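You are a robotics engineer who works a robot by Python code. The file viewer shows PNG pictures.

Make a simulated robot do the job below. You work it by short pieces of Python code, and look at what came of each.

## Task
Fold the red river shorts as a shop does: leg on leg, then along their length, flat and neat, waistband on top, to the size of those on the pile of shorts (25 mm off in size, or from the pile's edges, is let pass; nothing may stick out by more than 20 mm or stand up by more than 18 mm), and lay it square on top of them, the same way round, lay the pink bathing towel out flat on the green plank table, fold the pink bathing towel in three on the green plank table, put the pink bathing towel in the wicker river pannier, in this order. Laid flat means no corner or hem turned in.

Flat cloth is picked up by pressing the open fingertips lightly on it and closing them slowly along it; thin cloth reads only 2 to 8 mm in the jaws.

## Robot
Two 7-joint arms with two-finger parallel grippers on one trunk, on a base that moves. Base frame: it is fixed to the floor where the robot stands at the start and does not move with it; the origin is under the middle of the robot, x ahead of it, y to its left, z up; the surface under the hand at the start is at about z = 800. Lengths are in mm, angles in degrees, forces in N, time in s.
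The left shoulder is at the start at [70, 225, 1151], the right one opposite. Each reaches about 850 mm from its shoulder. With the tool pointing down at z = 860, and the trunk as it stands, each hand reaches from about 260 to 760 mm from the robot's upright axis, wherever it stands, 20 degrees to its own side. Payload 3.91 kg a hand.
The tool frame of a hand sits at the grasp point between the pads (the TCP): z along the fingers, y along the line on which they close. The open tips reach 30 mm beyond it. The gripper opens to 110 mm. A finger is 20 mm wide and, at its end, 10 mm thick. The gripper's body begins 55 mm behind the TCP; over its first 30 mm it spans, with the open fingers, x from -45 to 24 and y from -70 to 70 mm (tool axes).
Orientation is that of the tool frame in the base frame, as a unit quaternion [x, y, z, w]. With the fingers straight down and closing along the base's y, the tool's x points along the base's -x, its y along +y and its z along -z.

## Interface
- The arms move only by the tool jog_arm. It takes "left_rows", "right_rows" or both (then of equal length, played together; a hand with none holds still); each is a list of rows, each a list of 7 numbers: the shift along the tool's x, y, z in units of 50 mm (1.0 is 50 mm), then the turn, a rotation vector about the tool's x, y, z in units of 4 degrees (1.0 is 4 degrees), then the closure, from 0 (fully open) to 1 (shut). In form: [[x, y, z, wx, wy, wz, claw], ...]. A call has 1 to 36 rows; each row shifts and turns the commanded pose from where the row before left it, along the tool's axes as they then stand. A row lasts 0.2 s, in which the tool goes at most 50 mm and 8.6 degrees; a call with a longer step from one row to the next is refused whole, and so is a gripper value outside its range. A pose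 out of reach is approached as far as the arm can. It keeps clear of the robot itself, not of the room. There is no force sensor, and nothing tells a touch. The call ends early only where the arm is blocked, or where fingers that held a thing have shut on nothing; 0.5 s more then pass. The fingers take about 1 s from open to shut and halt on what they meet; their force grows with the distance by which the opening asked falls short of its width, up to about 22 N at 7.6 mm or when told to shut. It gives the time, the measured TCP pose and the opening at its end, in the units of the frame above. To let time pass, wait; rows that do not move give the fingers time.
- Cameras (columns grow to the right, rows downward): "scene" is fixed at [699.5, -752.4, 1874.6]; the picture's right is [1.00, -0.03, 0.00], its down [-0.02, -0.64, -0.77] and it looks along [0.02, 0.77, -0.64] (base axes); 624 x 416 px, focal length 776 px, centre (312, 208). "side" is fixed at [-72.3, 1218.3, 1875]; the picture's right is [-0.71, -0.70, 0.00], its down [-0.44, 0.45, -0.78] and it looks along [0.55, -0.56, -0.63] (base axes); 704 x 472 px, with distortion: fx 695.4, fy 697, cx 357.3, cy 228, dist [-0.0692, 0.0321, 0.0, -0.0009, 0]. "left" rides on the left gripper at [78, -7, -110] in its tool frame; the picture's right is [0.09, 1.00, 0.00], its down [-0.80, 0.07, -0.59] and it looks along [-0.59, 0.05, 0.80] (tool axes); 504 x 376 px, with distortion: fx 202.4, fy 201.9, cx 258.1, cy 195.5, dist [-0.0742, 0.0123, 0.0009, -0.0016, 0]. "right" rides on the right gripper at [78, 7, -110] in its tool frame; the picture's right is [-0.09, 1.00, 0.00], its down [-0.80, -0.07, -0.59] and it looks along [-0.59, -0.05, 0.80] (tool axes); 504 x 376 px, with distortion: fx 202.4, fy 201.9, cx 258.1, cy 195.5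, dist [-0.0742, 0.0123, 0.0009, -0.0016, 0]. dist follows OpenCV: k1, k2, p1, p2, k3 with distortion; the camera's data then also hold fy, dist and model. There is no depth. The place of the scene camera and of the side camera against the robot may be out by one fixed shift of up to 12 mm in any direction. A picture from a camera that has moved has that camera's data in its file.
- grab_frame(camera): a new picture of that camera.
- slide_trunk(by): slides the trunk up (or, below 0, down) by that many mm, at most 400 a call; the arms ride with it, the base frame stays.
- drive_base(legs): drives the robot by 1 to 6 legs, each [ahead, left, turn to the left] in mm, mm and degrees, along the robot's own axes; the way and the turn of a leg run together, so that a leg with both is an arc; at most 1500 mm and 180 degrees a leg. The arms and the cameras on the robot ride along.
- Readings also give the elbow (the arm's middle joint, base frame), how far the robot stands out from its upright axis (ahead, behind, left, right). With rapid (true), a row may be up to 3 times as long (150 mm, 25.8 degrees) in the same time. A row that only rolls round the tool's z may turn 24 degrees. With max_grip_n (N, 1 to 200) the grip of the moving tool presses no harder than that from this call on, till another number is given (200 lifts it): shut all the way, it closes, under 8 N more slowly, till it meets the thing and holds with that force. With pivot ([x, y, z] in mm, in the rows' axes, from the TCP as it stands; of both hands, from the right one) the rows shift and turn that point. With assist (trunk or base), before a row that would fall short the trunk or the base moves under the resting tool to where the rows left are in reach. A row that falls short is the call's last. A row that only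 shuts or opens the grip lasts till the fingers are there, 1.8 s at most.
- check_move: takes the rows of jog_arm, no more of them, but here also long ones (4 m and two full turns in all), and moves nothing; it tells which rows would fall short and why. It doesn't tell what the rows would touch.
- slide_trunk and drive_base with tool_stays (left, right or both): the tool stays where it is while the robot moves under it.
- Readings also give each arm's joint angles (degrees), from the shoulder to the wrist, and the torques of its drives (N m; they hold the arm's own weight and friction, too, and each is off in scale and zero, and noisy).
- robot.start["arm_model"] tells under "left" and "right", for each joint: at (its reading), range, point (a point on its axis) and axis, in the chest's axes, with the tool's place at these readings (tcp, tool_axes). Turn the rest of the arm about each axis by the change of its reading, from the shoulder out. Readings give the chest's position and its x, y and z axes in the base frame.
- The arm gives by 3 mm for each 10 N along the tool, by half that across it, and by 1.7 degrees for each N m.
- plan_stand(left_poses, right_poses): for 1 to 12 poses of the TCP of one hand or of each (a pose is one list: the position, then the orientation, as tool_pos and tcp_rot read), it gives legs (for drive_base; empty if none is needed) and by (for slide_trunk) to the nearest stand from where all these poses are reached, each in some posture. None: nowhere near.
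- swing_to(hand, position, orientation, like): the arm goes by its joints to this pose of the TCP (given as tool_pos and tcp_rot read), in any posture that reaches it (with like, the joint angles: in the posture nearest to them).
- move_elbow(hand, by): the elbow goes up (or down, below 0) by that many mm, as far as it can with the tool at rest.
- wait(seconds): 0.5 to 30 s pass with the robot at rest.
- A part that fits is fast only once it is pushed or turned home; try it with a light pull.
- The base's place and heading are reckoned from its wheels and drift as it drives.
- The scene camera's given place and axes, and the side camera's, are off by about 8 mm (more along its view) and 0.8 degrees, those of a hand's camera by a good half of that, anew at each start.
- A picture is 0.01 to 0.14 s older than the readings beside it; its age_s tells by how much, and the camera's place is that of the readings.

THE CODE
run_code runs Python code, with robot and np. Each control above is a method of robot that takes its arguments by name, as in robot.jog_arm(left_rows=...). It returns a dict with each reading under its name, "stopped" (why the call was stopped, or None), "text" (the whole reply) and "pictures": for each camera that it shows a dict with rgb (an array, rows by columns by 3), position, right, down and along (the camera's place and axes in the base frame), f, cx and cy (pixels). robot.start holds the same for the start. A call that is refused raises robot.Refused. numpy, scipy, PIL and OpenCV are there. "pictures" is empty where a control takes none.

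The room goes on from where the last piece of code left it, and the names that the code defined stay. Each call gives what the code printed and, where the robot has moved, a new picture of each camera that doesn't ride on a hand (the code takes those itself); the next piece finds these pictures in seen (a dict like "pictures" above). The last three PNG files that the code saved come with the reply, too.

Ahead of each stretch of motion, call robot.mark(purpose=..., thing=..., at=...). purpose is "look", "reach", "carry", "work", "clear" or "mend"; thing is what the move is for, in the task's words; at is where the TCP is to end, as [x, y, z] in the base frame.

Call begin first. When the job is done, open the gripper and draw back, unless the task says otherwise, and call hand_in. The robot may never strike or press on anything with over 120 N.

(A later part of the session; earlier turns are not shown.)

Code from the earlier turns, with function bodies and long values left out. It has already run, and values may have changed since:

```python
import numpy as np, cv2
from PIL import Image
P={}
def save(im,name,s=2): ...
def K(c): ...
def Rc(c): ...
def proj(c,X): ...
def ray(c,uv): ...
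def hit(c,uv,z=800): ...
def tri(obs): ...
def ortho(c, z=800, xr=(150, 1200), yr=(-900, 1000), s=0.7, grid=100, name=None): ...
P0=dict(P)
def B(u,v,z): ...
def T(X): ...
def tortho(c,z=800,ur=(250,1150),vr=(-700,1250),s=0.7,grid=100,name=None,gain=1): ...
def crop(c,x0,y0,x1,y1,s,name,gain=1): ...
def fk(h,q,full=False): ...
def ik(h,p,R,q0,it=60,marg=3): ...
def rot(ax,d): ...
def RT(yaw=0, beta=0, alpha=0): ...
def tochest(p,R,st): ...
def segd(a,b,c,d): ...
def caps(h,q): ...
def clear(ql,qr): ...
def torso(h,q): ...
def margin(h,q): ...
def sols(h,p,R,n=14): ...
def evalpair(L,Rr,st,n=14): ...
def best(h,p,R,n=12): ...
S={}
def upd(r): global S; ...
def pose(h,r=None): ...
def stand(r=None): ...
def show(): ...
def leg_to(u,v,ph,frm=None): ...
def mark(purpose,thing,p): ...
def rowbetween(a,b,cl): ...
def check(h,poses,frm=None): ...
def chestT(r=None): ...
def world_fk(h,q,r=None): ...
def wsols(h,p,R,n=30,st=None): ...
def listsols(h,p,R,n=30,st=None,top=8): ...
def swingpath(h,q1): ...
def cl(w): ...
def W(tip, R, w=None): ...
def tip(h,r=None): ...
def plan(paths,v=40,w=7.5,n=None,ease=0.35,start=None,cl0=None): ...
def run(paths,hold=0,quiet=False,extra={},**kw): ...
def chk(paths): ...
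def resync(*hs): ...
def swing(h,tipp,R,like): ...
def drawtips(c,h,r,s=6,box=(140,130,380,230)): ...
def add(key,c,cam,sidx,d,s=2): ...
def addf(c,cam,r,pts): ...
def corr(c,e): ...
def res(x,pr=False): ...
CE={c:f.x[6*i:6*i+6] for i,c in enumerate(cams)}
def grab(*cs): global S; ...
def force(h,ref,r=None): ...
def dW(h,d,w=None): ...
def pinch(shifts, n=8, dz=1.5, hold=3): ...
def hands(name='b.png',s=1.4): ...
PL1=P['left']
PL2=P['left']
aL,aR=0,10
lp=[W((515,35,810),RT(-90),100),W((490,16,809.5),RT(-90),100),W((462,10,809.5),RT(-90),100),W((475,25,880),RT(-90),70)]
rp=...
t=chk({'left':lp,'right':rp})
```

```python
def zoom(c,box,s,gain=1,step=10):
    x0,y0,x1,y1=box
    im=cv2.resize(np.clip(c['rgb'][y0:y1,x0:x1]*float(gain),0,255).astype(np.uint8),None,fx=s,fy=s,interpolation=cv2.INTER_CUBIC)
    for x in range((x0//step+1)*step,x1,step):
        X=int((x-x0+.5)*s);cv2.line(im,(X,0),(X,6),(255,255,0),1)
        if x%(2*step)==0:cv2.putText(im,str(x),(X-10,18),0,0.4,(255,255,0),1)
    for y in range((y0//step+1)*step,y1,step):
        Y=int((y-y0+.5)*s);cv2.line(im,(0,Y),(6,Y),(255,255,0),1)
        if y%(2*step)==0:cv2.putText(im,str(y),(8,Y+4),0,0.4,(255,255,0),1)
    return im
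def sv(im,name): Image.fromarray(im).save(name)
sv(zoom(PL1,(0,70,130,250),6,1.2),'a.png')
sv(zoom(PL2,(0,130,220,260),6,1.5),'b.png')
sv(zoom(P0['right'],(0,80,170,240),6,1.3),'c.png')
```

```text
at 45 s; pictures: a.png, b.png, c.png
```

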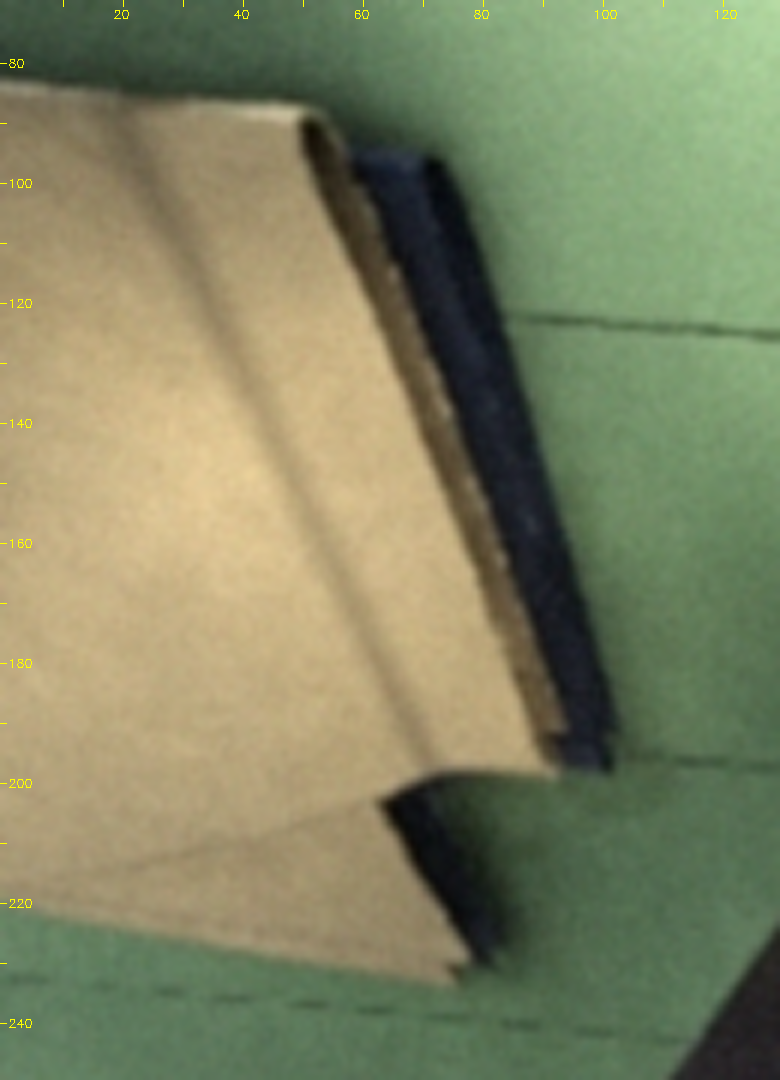

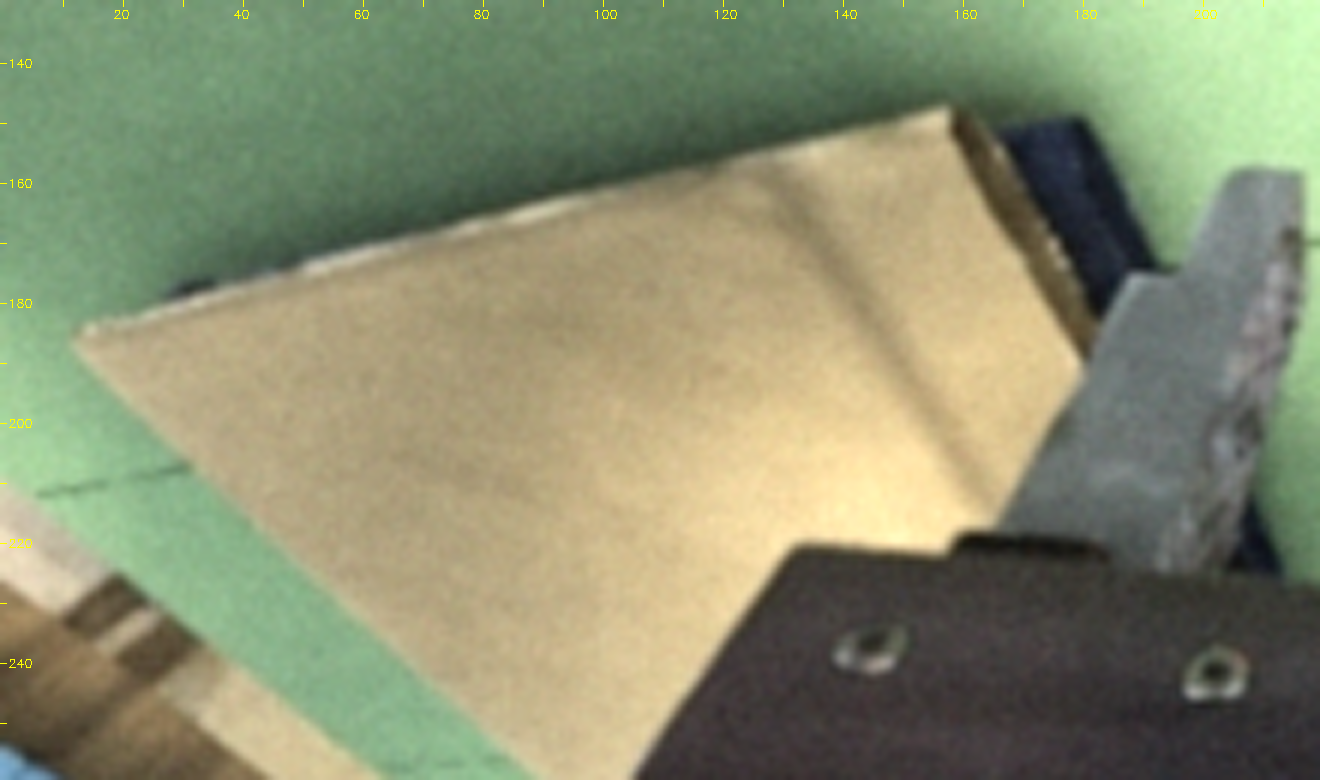

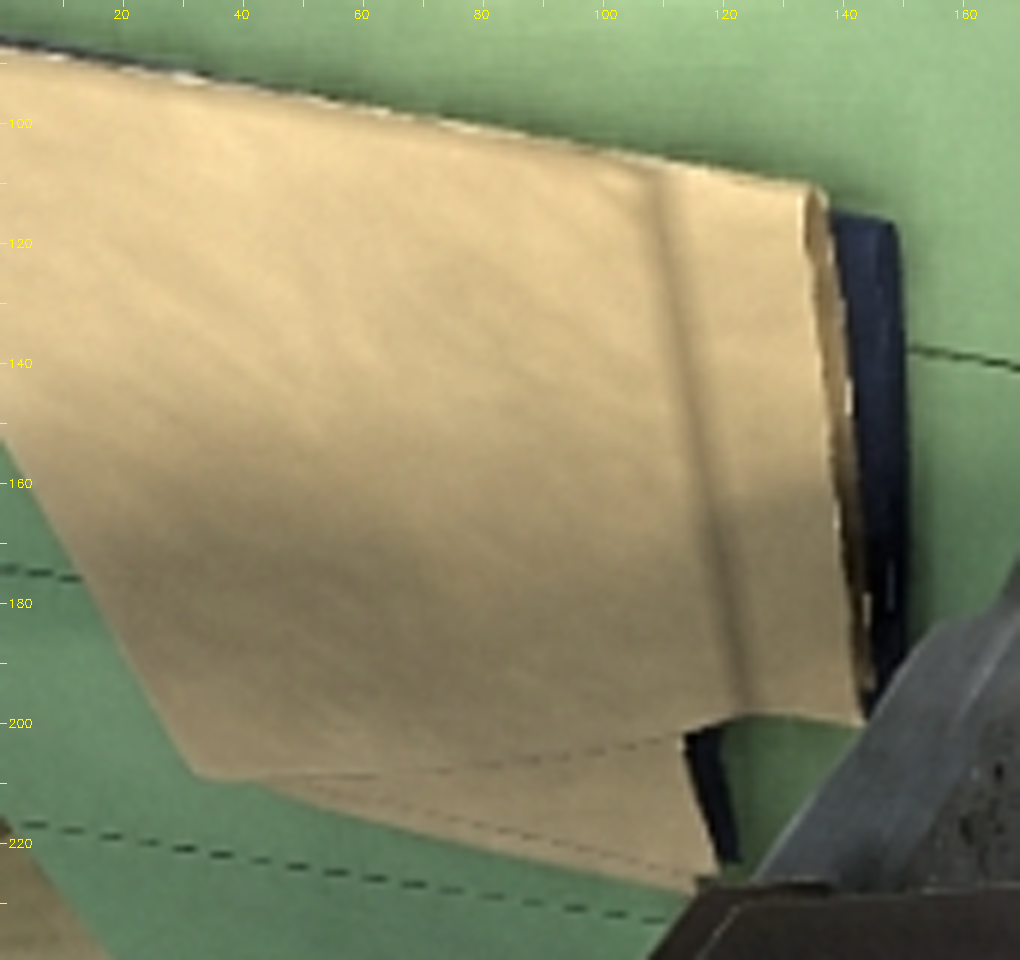

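```python
R0c=corr(P0['right'],CE['right']);R0c['position']=R0c['position']+B(-2,7,0)
for nm,o in dict(A=[(PL1,(49.5,88.5)),(PL2,(157.5,147.7)),(R0c,(133.7,110.8))],A2=[(PL1,(49.5,88.5)),(PL2,(157.5,147.7))],B=[(PL1,(92,199)),(R0c,(143,200.5))],
                 navy=[(PL1,(71,95)),(PL2,(178,149)),(R0c,(147.5,116))]).items():
    X,e=tri(o);print(nm,np.round(T(X),1),e)
for z in (825,835,845):
    print(z,'A',np.round(T(hit(R0c,(133.7,110.8),z))),np.round(T(hit(PL1,(49.5,88.5),z))),np.round(T(hit(PL2,(157.5,147.7),z))),'B',np.round(T(hit(R0c,(143,200.5),z))),np.round(T(hit(PL1,(92,199),z))),'C',np.round(T(hit(PL1,(76,233.5),z))),'D',np.round(T(hit(R0c,(32,209),z))),'E',np.round(T(hit(PL2,(12,186),z))),'foldedge',np.round(T(hit(R0c,(0,152),z))),np.round(T(hit(PL2,(87,259),z))))
sv(zoom(P['side'],(560,130,704,240),8),'a.png')
```

```text
A [ 409.  -117.5  816.9] [0.8, 0.8, 0.7]
A2 [ 410.8 -123.6  810.3] [0.3, 0.3]
B [ 601.2 -126.2  819.8] [0.3, 0.3]
navy [ 419.8 -102.3  802.5] [0.5, 1.4, 1.3]
825 A [ 406. -112.  825.] [ 408. -110.  825.] [ 406. -112.  825.] B [ 596. -123.  825.] [ 597. -121.  825.] C [ 699. -199.  825.] D [ 673. -398.  825.] E [ 404. -380.  825.] foldedge [ 525. -392.  825.] [ 582. -399.  825.]
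835 A [ 402. -107.  835.] [ 406. -100.  835.] [ 404. -105.  835.] B [ 587. -117.  835.] [ 589. -111.  835.] C [ 687. -186.  835.] D [ 662. -385.  835.] E [ 401. -359.  835.] foldedge [ 518. -378.  835.] [ 571. -377.  835.]
845 A [ 399. -102.  845.] [404. -90. 845.] [401. -97. 845.] B [ 578. -112.  845.] [ 580. -101.  845.] C [ 675. -173.  845.] D [ 651. -371.  845.] E [ 398. -338.  845.] foldedge [ 511. -364.  845.] [ 559. -355.  845.]
at 45 s; pictures: a.png
```

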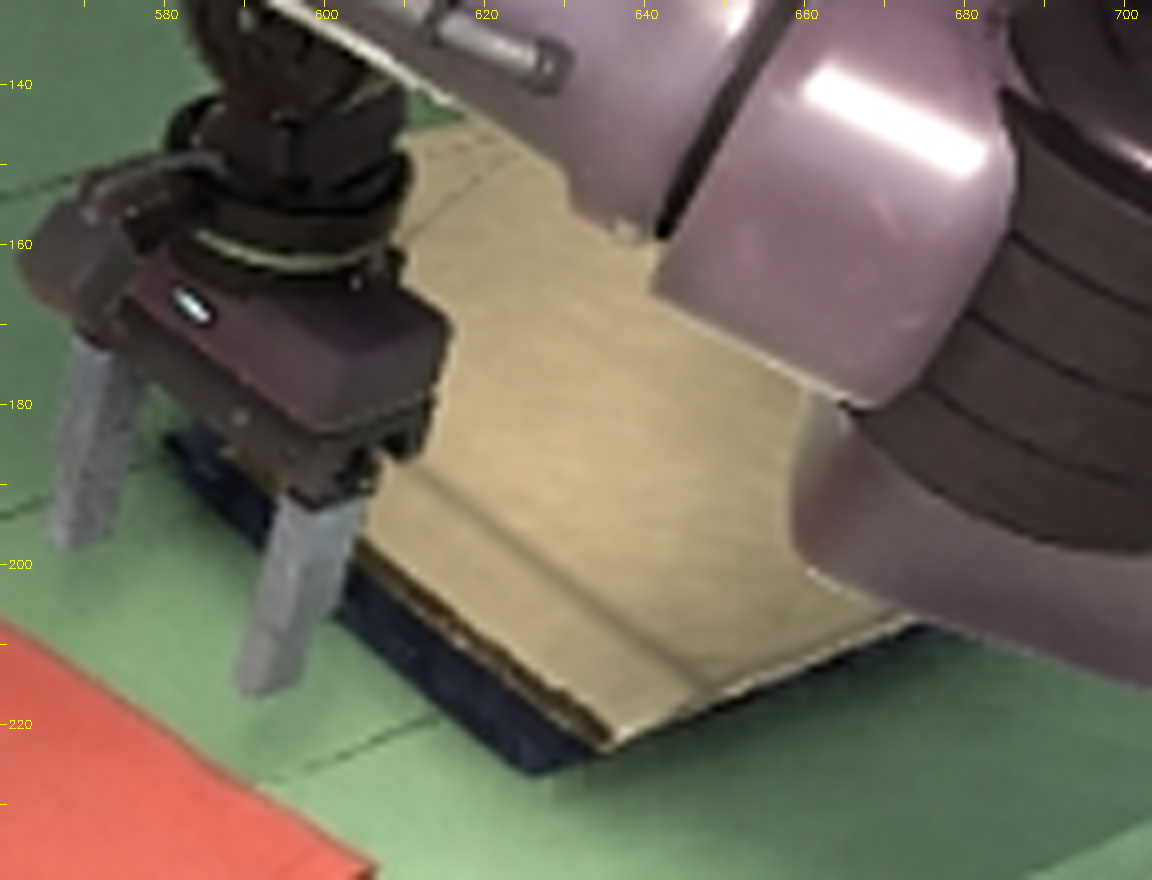

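```python
def emu(wp,st,cur=None):
    # a waypoint meant for stand st, as the same arm pose at the present stand
    c=stand() if cur is None else cur
    p,R=tochest(wp[0],wp[1],st);M=rot('z',c[2])
    return (M@p+[c[0],c[1],c[3]],M@R,wp[2])
def pair(cu,cv,z,ang,half=107,aL=0,aR=0,bL=0,bR=0,dzR=0):
    # ang 0: left hand at +v; ang 90: left hand near the robot
    Rz=rot('z',ang-90);d=Rz@np.array([half,0,0.]);c=np.array([cu,cv,z],float)
    return W(c-d,Rz@RT(0,bL,aL)),W(c+d+[0,0,dzR],Rz@RT(180,bR,aR))
resync()
lp=[W((500,170,880),RT(-90),60),W((597,262,860),RT(-90),60),W((597,262,806),RT(-90),60)]
rp=[W((735,55,880),RT(90,0,4),60),W((597,48,860),RT(90),60),W((597,48,806),RT(90),60)]
A=stand()
for zc,stB in [(1330,(65,-480,5)),(1330,(65,-480,12)),(1400,(65,-480,5))]:
    A2=(A[0],A[1],A[2],zc);Bs=stB+(zc,)
    L=[];Rr=[]
    for st,pr in [(A,pair(597,155,1135-(zc-A[3]),0)),(A2,pair(597,155,1135,0)),
                  (Bs,pair(520,-170,1135,35,aL=8,aR=15)),(Bs,pair(556,-90,1120,90,aL=15,aR=35,bR=10)),(Bs,pair(556,-250,980,90,aL=20,aR=35,bR=5)),(Bs,pair(556,-395,835,90,aL=25,aR=35)),(Bs,pair(556,-440,890,90,aL=25,aR=35))]:
        L.append(emu(pr[0],st));Rr.append(emu(pr[1],st))
    print(zc,stB);chk({'left':lp+L,'right':rp+Rr})
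print('stool',[np.round(T(hit(P['side'],(648,75),z))) for z in (450,600,750)],'table far right',np.round(T(hit(P0['right'],(47.5,276),799))))
```

```text
1330 (65, -480, 5)
left hand would fall short: row 9, 10 (row 9: joint 5, 7 at its end (1 is at the shoulder); short by 114.0 mm and 3.0 degrees; the last pose is in reach with the trunk moved by 50.0 mm; with assist the robot looks for a place from which the rows are in reach)
right hand would fall short: row 7, 8 (row 7: the arm would meet the robot's body; short by 160.0 mm and 50.0 degrees; another posture of the arm reaches the last pose; with assist the robot looks for a place from which the rows are in reach)
1330 (65, -480, 12)
left hand would fall short: row 10 (row 10: the arm would meet the robot's body; short by 31.0 mm and 0.0 degrees; the last pose is in reach with the trunk moved by 50.0 mm; with assist the robot looks for a place from which the rows are in reach)
right hand would fall short: row 7 (row 7: the arm would meet the robot's body; short by 34.0 mm and 11.0 degrees; another posture of the arm reaches the last pose; with assist the robot looks for a place from which the rows are in reach)
1400 (65, -480, 5)
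left hand would fall short: row 9 (row 9: the arm would meet the other arm; short by 5.0 mm and 0.0 degrees; another posture of the arm reaches the last pose; with assist the robot looks for a place from which the rows are in reach)
right hand would fall short: row 7, 8 (row 7: the arm would meet the robot's body; short by 141.0 mm and 44.0 degrees; another posture of the arm reaches the last pose; with assist the robot looks for a place from which the rows are in reach)
stool [array([ 1445., -1439.,   450.]), array([ 1250., -1168.,   600.]), array([1055., -897.,  750.])] table far right [1051. -548.  799.]
at 45 s; pictures: scene, side
```

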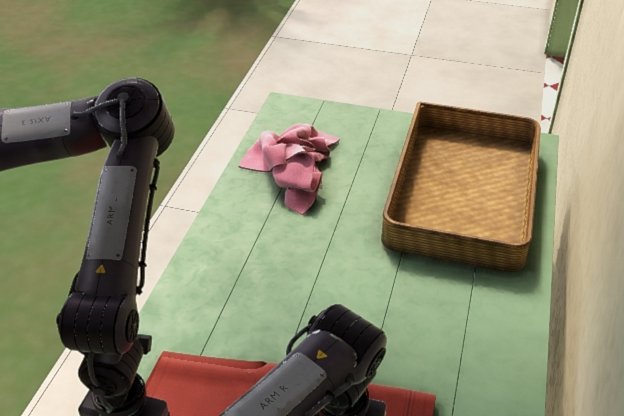

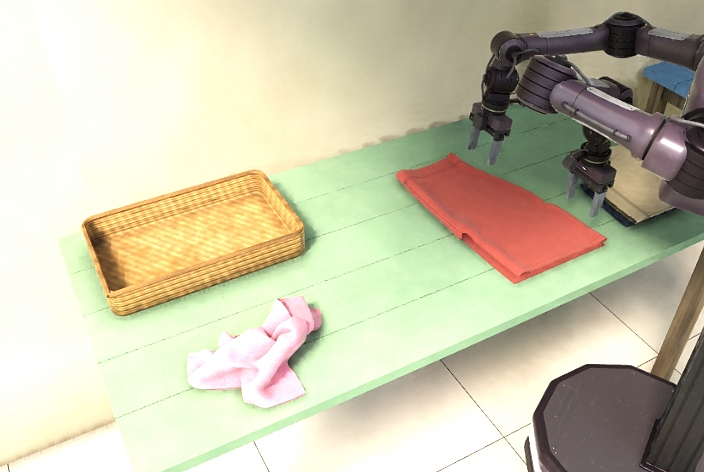

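```python
print('pole',[np.round(T(hit(P['left'],(62,300),z))) for z in (0,300,600)],[np.round(T(hit(P['left'],(5,365),z))) for z in (0,300,600)])
def test(zc,ph,r0,aL=25,aR=35):
    A2=(A[0],A[1],A[2],zc);B1=(65,-212,ph,zc);v=B1[1]+r0
    L=[];Rr=[]
    for st,pr in [(A,pair(597,155,1125-(zc-A[3]),0)),(B1,pair(520,v-75,1125,45,aL=8,aR=15)),(B1,pair(556,v,1100,90,aL=15,aR=aR,bR=0)),(B1,pair(556,v-90,925,90,aL=20,aR=aR)),(B1,pair(556,v-150,835,90,aL=aL,aR=aR)),(B1,pair(556,v-185,885,90,aL=aL,aR=aR))]:
        L.append(emu(pr[0],st));Rr.append(emu(pr[1],st))
    print('--',zc,ph,r0);chk({'left':lp+L,'right':rp+Rr})
for zc,ph,r0 in [(1320,20,380),(1320,30,400),(1320,30,440),(1320,40,450),(1280,30,420),(1360,30,400)]: test(zc,ph,r0)
```

```text
pole [array([-1551., -2281.,    -0.]), array([ -958., -1579.,   300.]), array([-364., -876.,  600.])] [array([-4521., -5628.,     0.]), array([-3053., -3940.,   300.]), array([-1585., -2252.,   600.])]
-- 1320 20 380
every row is in reach
-- 1320 30 400
every row is in reach
-- 1320 30 440
every row is in reach
-- 1320 40 450
every row is in reach
-- 1280 30 420
every row is in reach
-- 1360 30 400
every row is in reach
at 45 s; pictures: scene, side
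```

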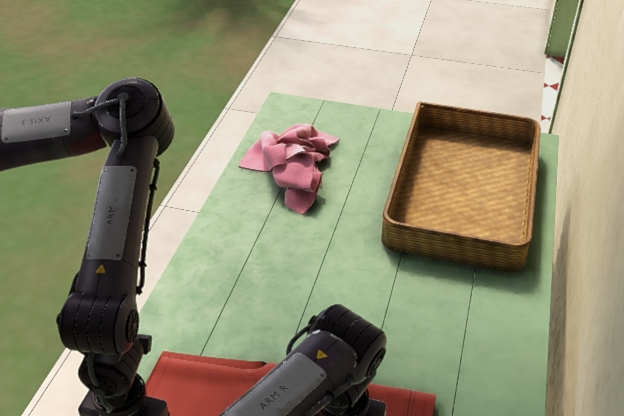

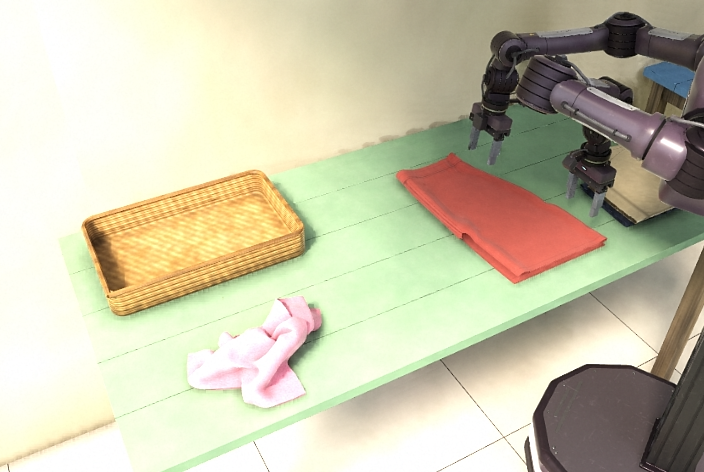

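```python
mark('reach','red river shorts',(597,262,836))
run({'left':lp[:2],'right':rp[:2]},v=35)
hands('b.png')
a=tortho(P['left'],z=808,ur=(350,950),vr=(-60,360),s=1.5,grid=50)
b=tortho(P['right'],z=808,ur=(350,950),vr=(-60,360),s=1.5,grid=50,gain=1.3)
Image.fromarray(np.hstack([a,b])).save('a.png')
```

```text
left rows 11 tip [596.1 263.  859.9] err [-0.8  1.2 -0.1] ang 0.36 w 61.0 q [101.2, 15.0, -126.2, 83.6, -57.7, 14.3, 41.0] tq [18.73, 0.82, 6.36, -1.17, 0.05, -0.09, 0.03]
right rows 11 tip [597.3  48.2 860.3] err [0.3 0.1 0.3] ang 0.26 w 60.3 q [88.1, 31.8, -105.9, 106.2, -73.9, -6.5, 102.1] tq [14.9, 1.44, 7.57, 0.55, 0.01, -0.07, -0.09]
at 48 s; pictures: scene, side, b.png, a.png
```

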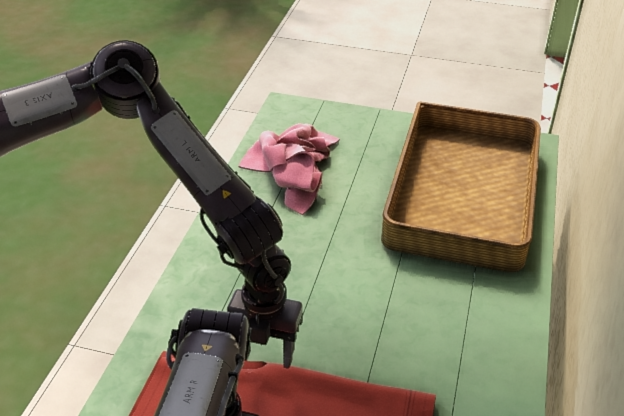

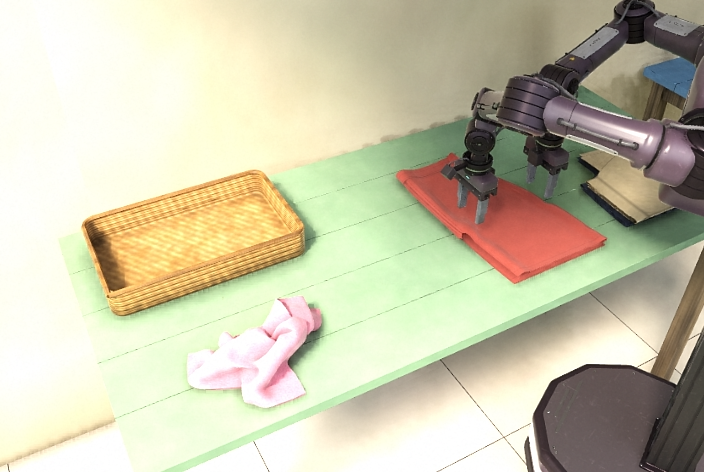

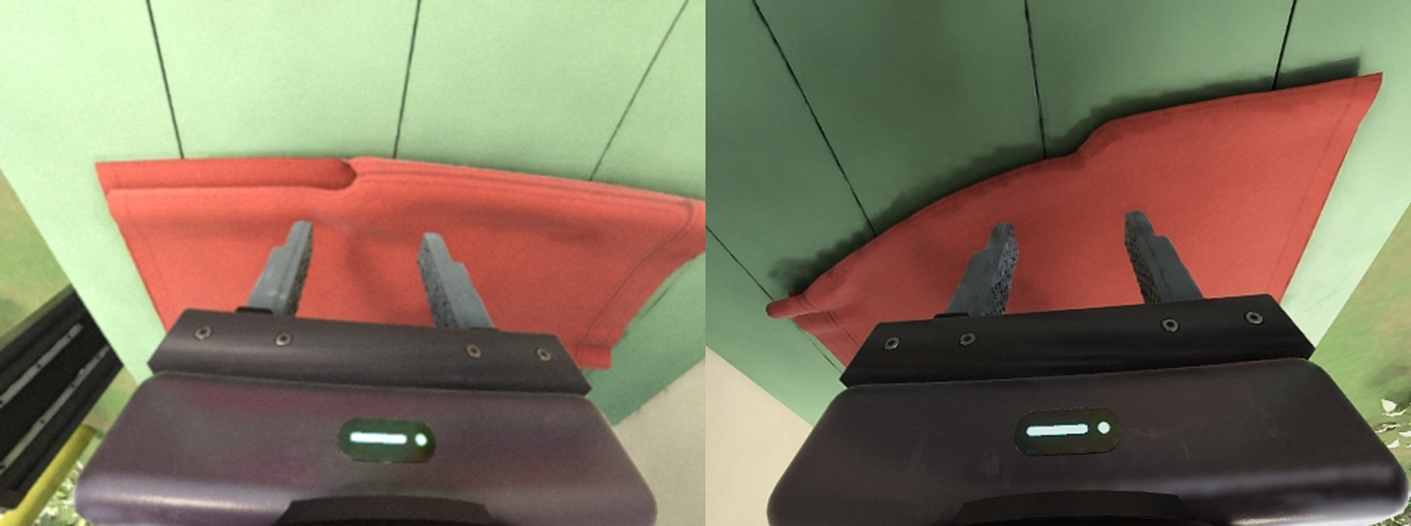

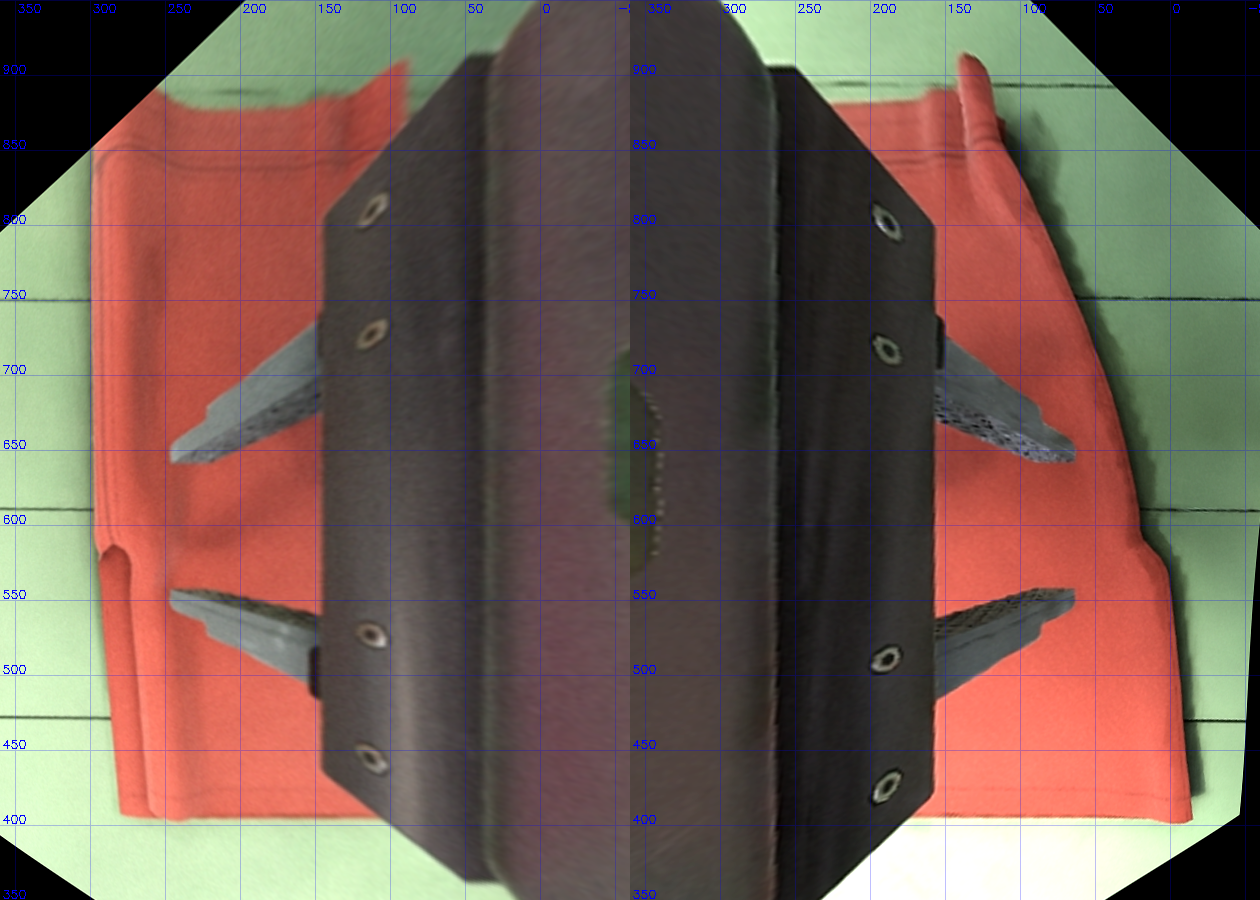

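```python
ref=S
run({'left':[W((597.5,259,803.5),RT(-90),60)],'right':[W((597,45,803.5),RT(90),60)]},v=16)
print(force('left',ref),force('right',ref))
pinch({'left':(0,0,0),'right':(0,0,0)},n=10,dz=0.5)
hands('b.png')
a=zoom(P['left'],(190,90,340,230),4);b=zoom(P['right'],(185,90,335,230),4,1.3);sv(np.hstack([a,b]),'a.png')
grab('side');crop(P['side'],370,120,650,300,4,'c.png')
```

```text
left rows 6 tip [596.8 260.  805.1] err [-0.8  1.   1.6] ang 0.23 w 57.3 q [93.0, 13.2, -125.9, 77.5, -55.6, 9.9, 38.3] tq [16.27, -0.03, 5.05, -0.23, 0.08, 0.11, 0.06]
right rows 6 tip [597.9  45.7 804.9] err [0.9 0.6 1.4] ang 0.33 w 60.2 q [83.1, 30.0, -110.5, 100.8, -67.1, -10.5, 98.2] tq [14.74, 1.15, 6.39, 1.04, -0.21, 0.06, -0.04]
[0.7 1.1 4.8] [ 0.9  1.3 -0.1]
left tip [597.6 258.9 805.6] err [-0.  -0.1  1.6] w 8.6
right tip [597.4  44.8 805.4] err [ 0.6 -0.4  1.4] w 10.1
at 59 s; pictures: scene, side, b.png, a.png, c.png
```

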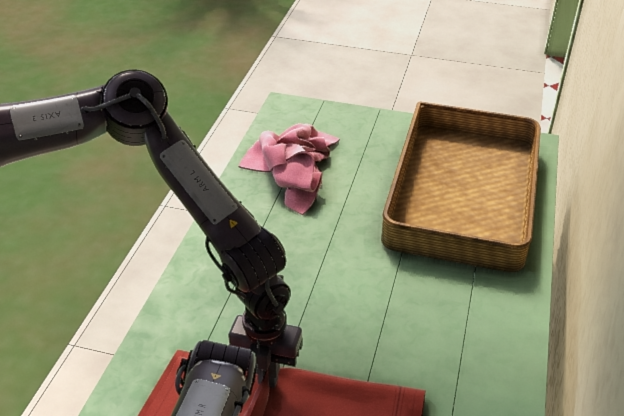

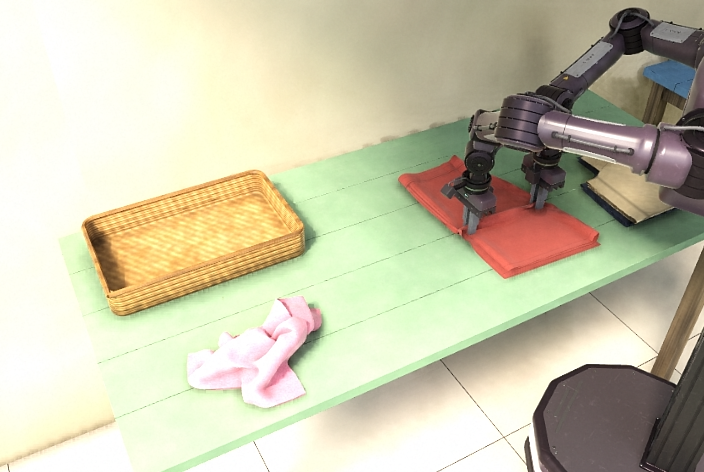

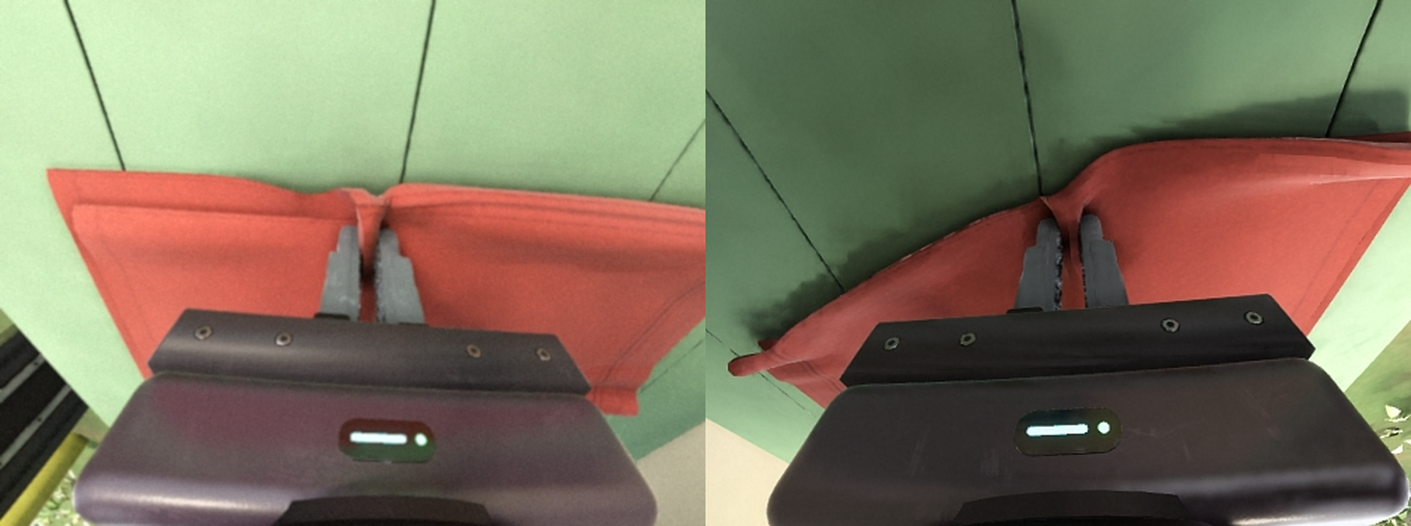

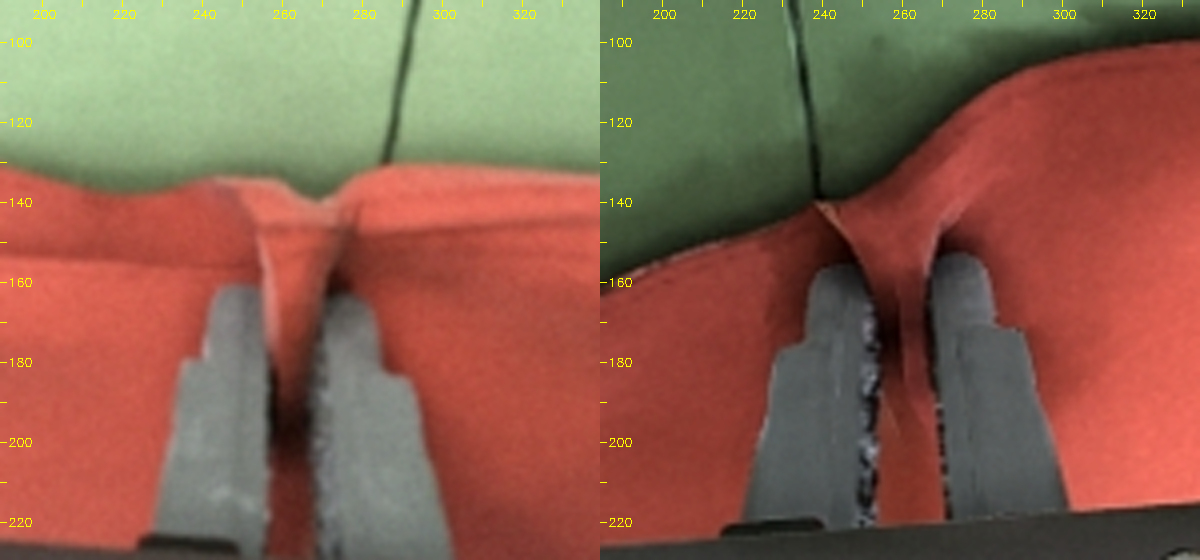

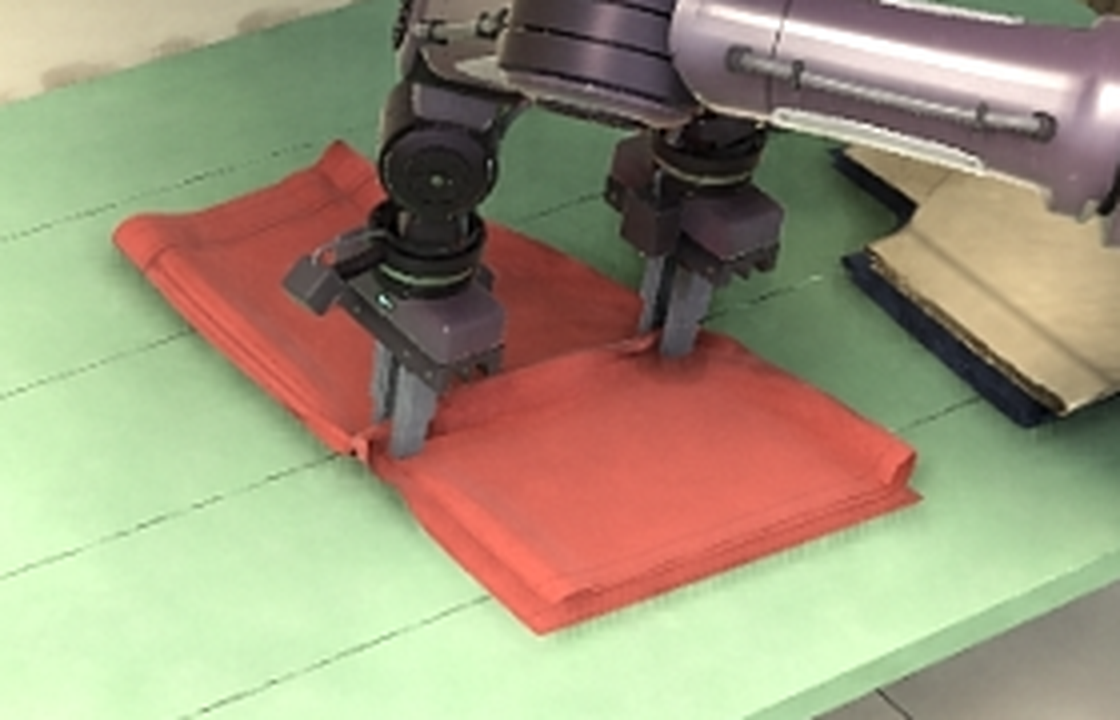

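```python
mark('work','red river shorts',(597,259,1160))
run({'left':[W((597.5,260,900),RT(-90))],'right':[W((597,44,900),RT(90))]},v=16)
hands('b.png')
grab('side');crop(P['side'],370,100,650,300,4,'c.png')
```

```text
left rows 9 tip [596.4 261.1 899.6] err [-1.2  1.1 -0.4] ang 0.17 w 8.0 q [104.2, 17.1, -121.5, 86.3, -63.4, 14.9, 40.7] tq [19.11, 0.92, 6.96, -1.91, -0.15, -0.06, -0.03]
right rows 9 tip [598.2  44.3 900.9] err [1.3 0.4 0.9] ang 0.23 w 10.1 q [99.1, 31.6, -111.1, 110.5, -72.1, 1.5, 106.0] tq [15.31, 0.45, 7.59, -0.68, -0.35, 0.08, -0.08]
at 61 s; pictures: scene, side, b.png, c.png
```

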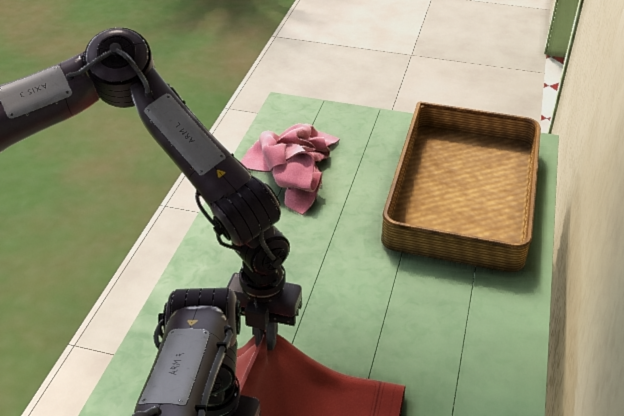

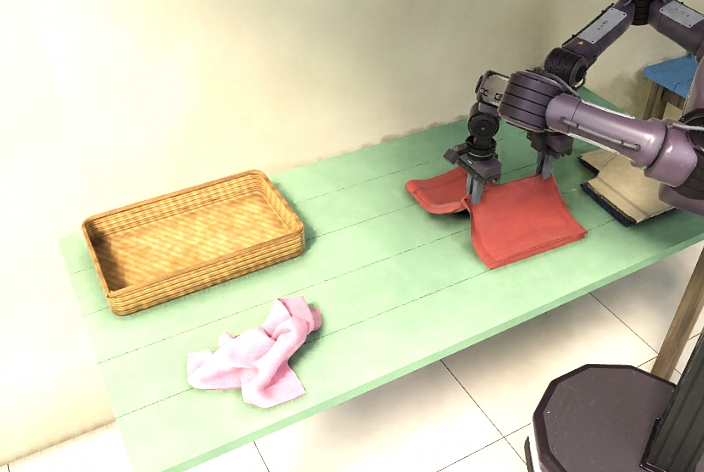

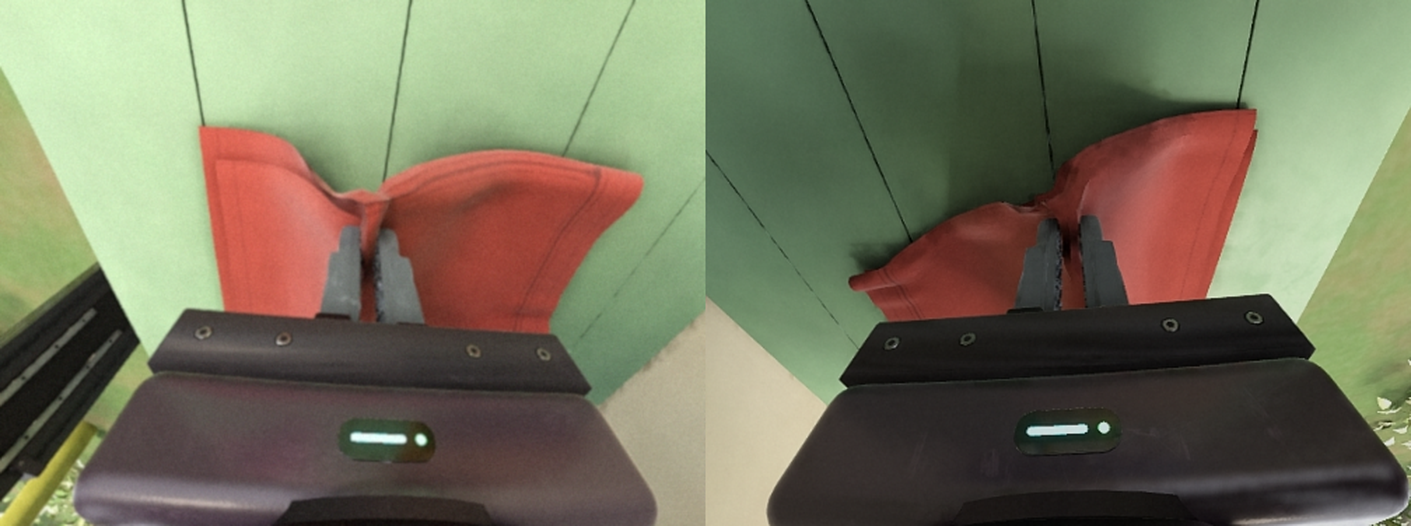

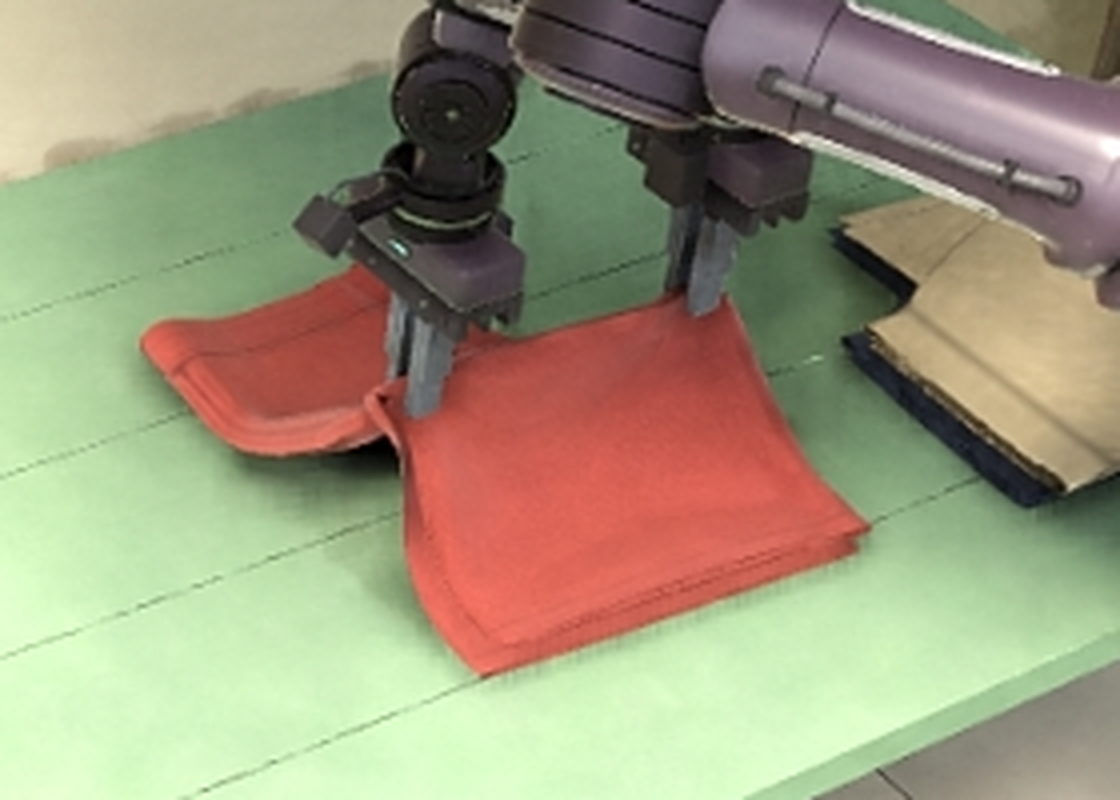

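```python
A=stand()
HALF=108
def seqB(zc,ph,r0,aL=25,aR=35,v1=-212):
    B1=(65,v1,ph,zc);v=B1[1]+r0
    return [(A,pair(597,152,1085-(zc-A[3]),0,HALF)),(B1,pair(520,v-60,1085,45,HALF,aL=8,aR=15)),(B1,pair(556,v,1070,90,HALF,aL=15,aR=aR,bR=0)),(B1,pair(556,v-90,925,90,HALF,aL=20,aR=aR)),(B1,pair(556,v-150,835,90,HALF,aL=aL,aR=aR)),(B1,pair(556,v-185,885,90,HALF,aL=aL,aR=aR))]
for zc,ph,r0,aL,aR in [(A[3],A[2],410,25,35),(A[3],A[2],430,35,35),(1300,A[2],410,25,35),(1300,A[2],430,35,35),(1300,A[2],450,40,40)]:
    sq=seqB(zc,ph,r0,aL,aR)
    print(zc,r0,aL,aR);chk({'left':[emu(p[0],s) for s,p in sq],'right':[emu(p[1],s) for s,p in sq]})
```

```text
1250.4 410 25 35
every row is in reach
1250.4 430 35 35
every row is in reach
1300 410 25 35
every row is in reach
1300 430 35 35
every row is in reach
1300 450 40 40
left hand would fall short: row 6 (row 6: the arm would meet the robot's body; short by 14.0 mm and 0.0 degrees; the last pose is in reach with the trunk moved by 150.0 mm; with assist the robot looks for a place from which the rows are in reach)
at 61 s; pictures: scene, side
```

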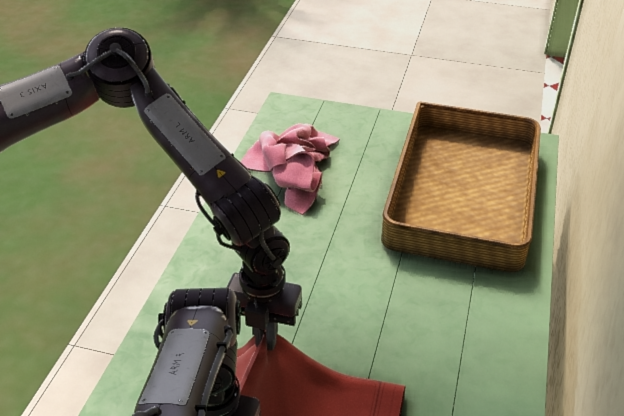

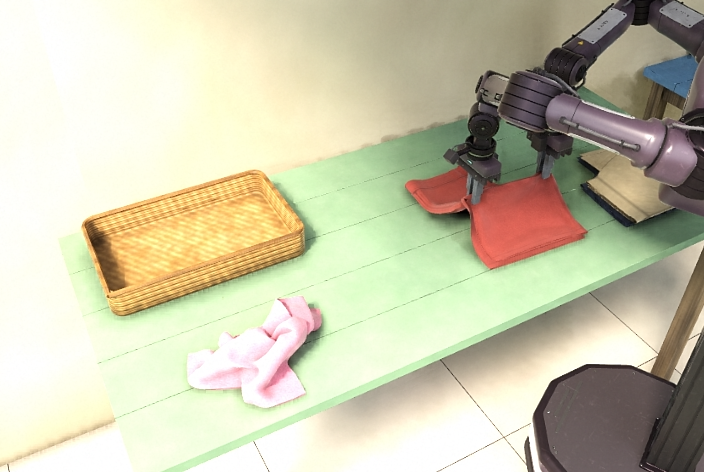

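```python
l,r_=pair(597,152,1095,0,HALF)
run({'left':[l],'right':[r_]},v=25)
c0=corr(P0['side'],CE['side'])
sv(zoom(c0,(630,330,704,400),10),'a.png')
print([np.round(T(hit(c0,uv,0))) for uv in [(647,381),(657,389.5),(667,385)]])
print([np.round(T(hit(c0,uv,z))) for uv in [(562,458),(573,438),(600,422),(634,414),(670,418)] for z in (218,)])
hands('b.png')
grab('side');crop(P['side'],370,60,650,300,4,'c.png')
```

```text
left rows 10 tip [ 596.   261.3 1094.3] err [-1.1  1.3 -0.7] ang 0.12 w 7.8 q [129.1, 16.3, -120.9, 87.9, -73.4, 37.6, 38.7] tq [17.88, 1.78, 5.94, -4.51, -0.03, -0.1, 0.04]
right rows 10 tip [ 597.4   44.2 1095.5] err [0.5 0.3 0.5] ang 0.23 w 10.1 q [137.7, 29.0, -118.2, 114.8, -70.3, 35.8, 110.0] tq [13.93, 1.37, 6.21, -4.32, -0.26, 0.04, -0.04]
[array([ 397., -463.,    0.]), array([ 354., -466.,    0.]), array([ 350., -511.,    0.])]
[array([232., 130., 218.]), array([265.,  60., 218.]), array([266., -45., 218.]), array([ 237., -151.,  218.]), array([ 174., -233.,  218.])]
at 65 s; pictures: scene, side, a.png, b.png, c.png
```

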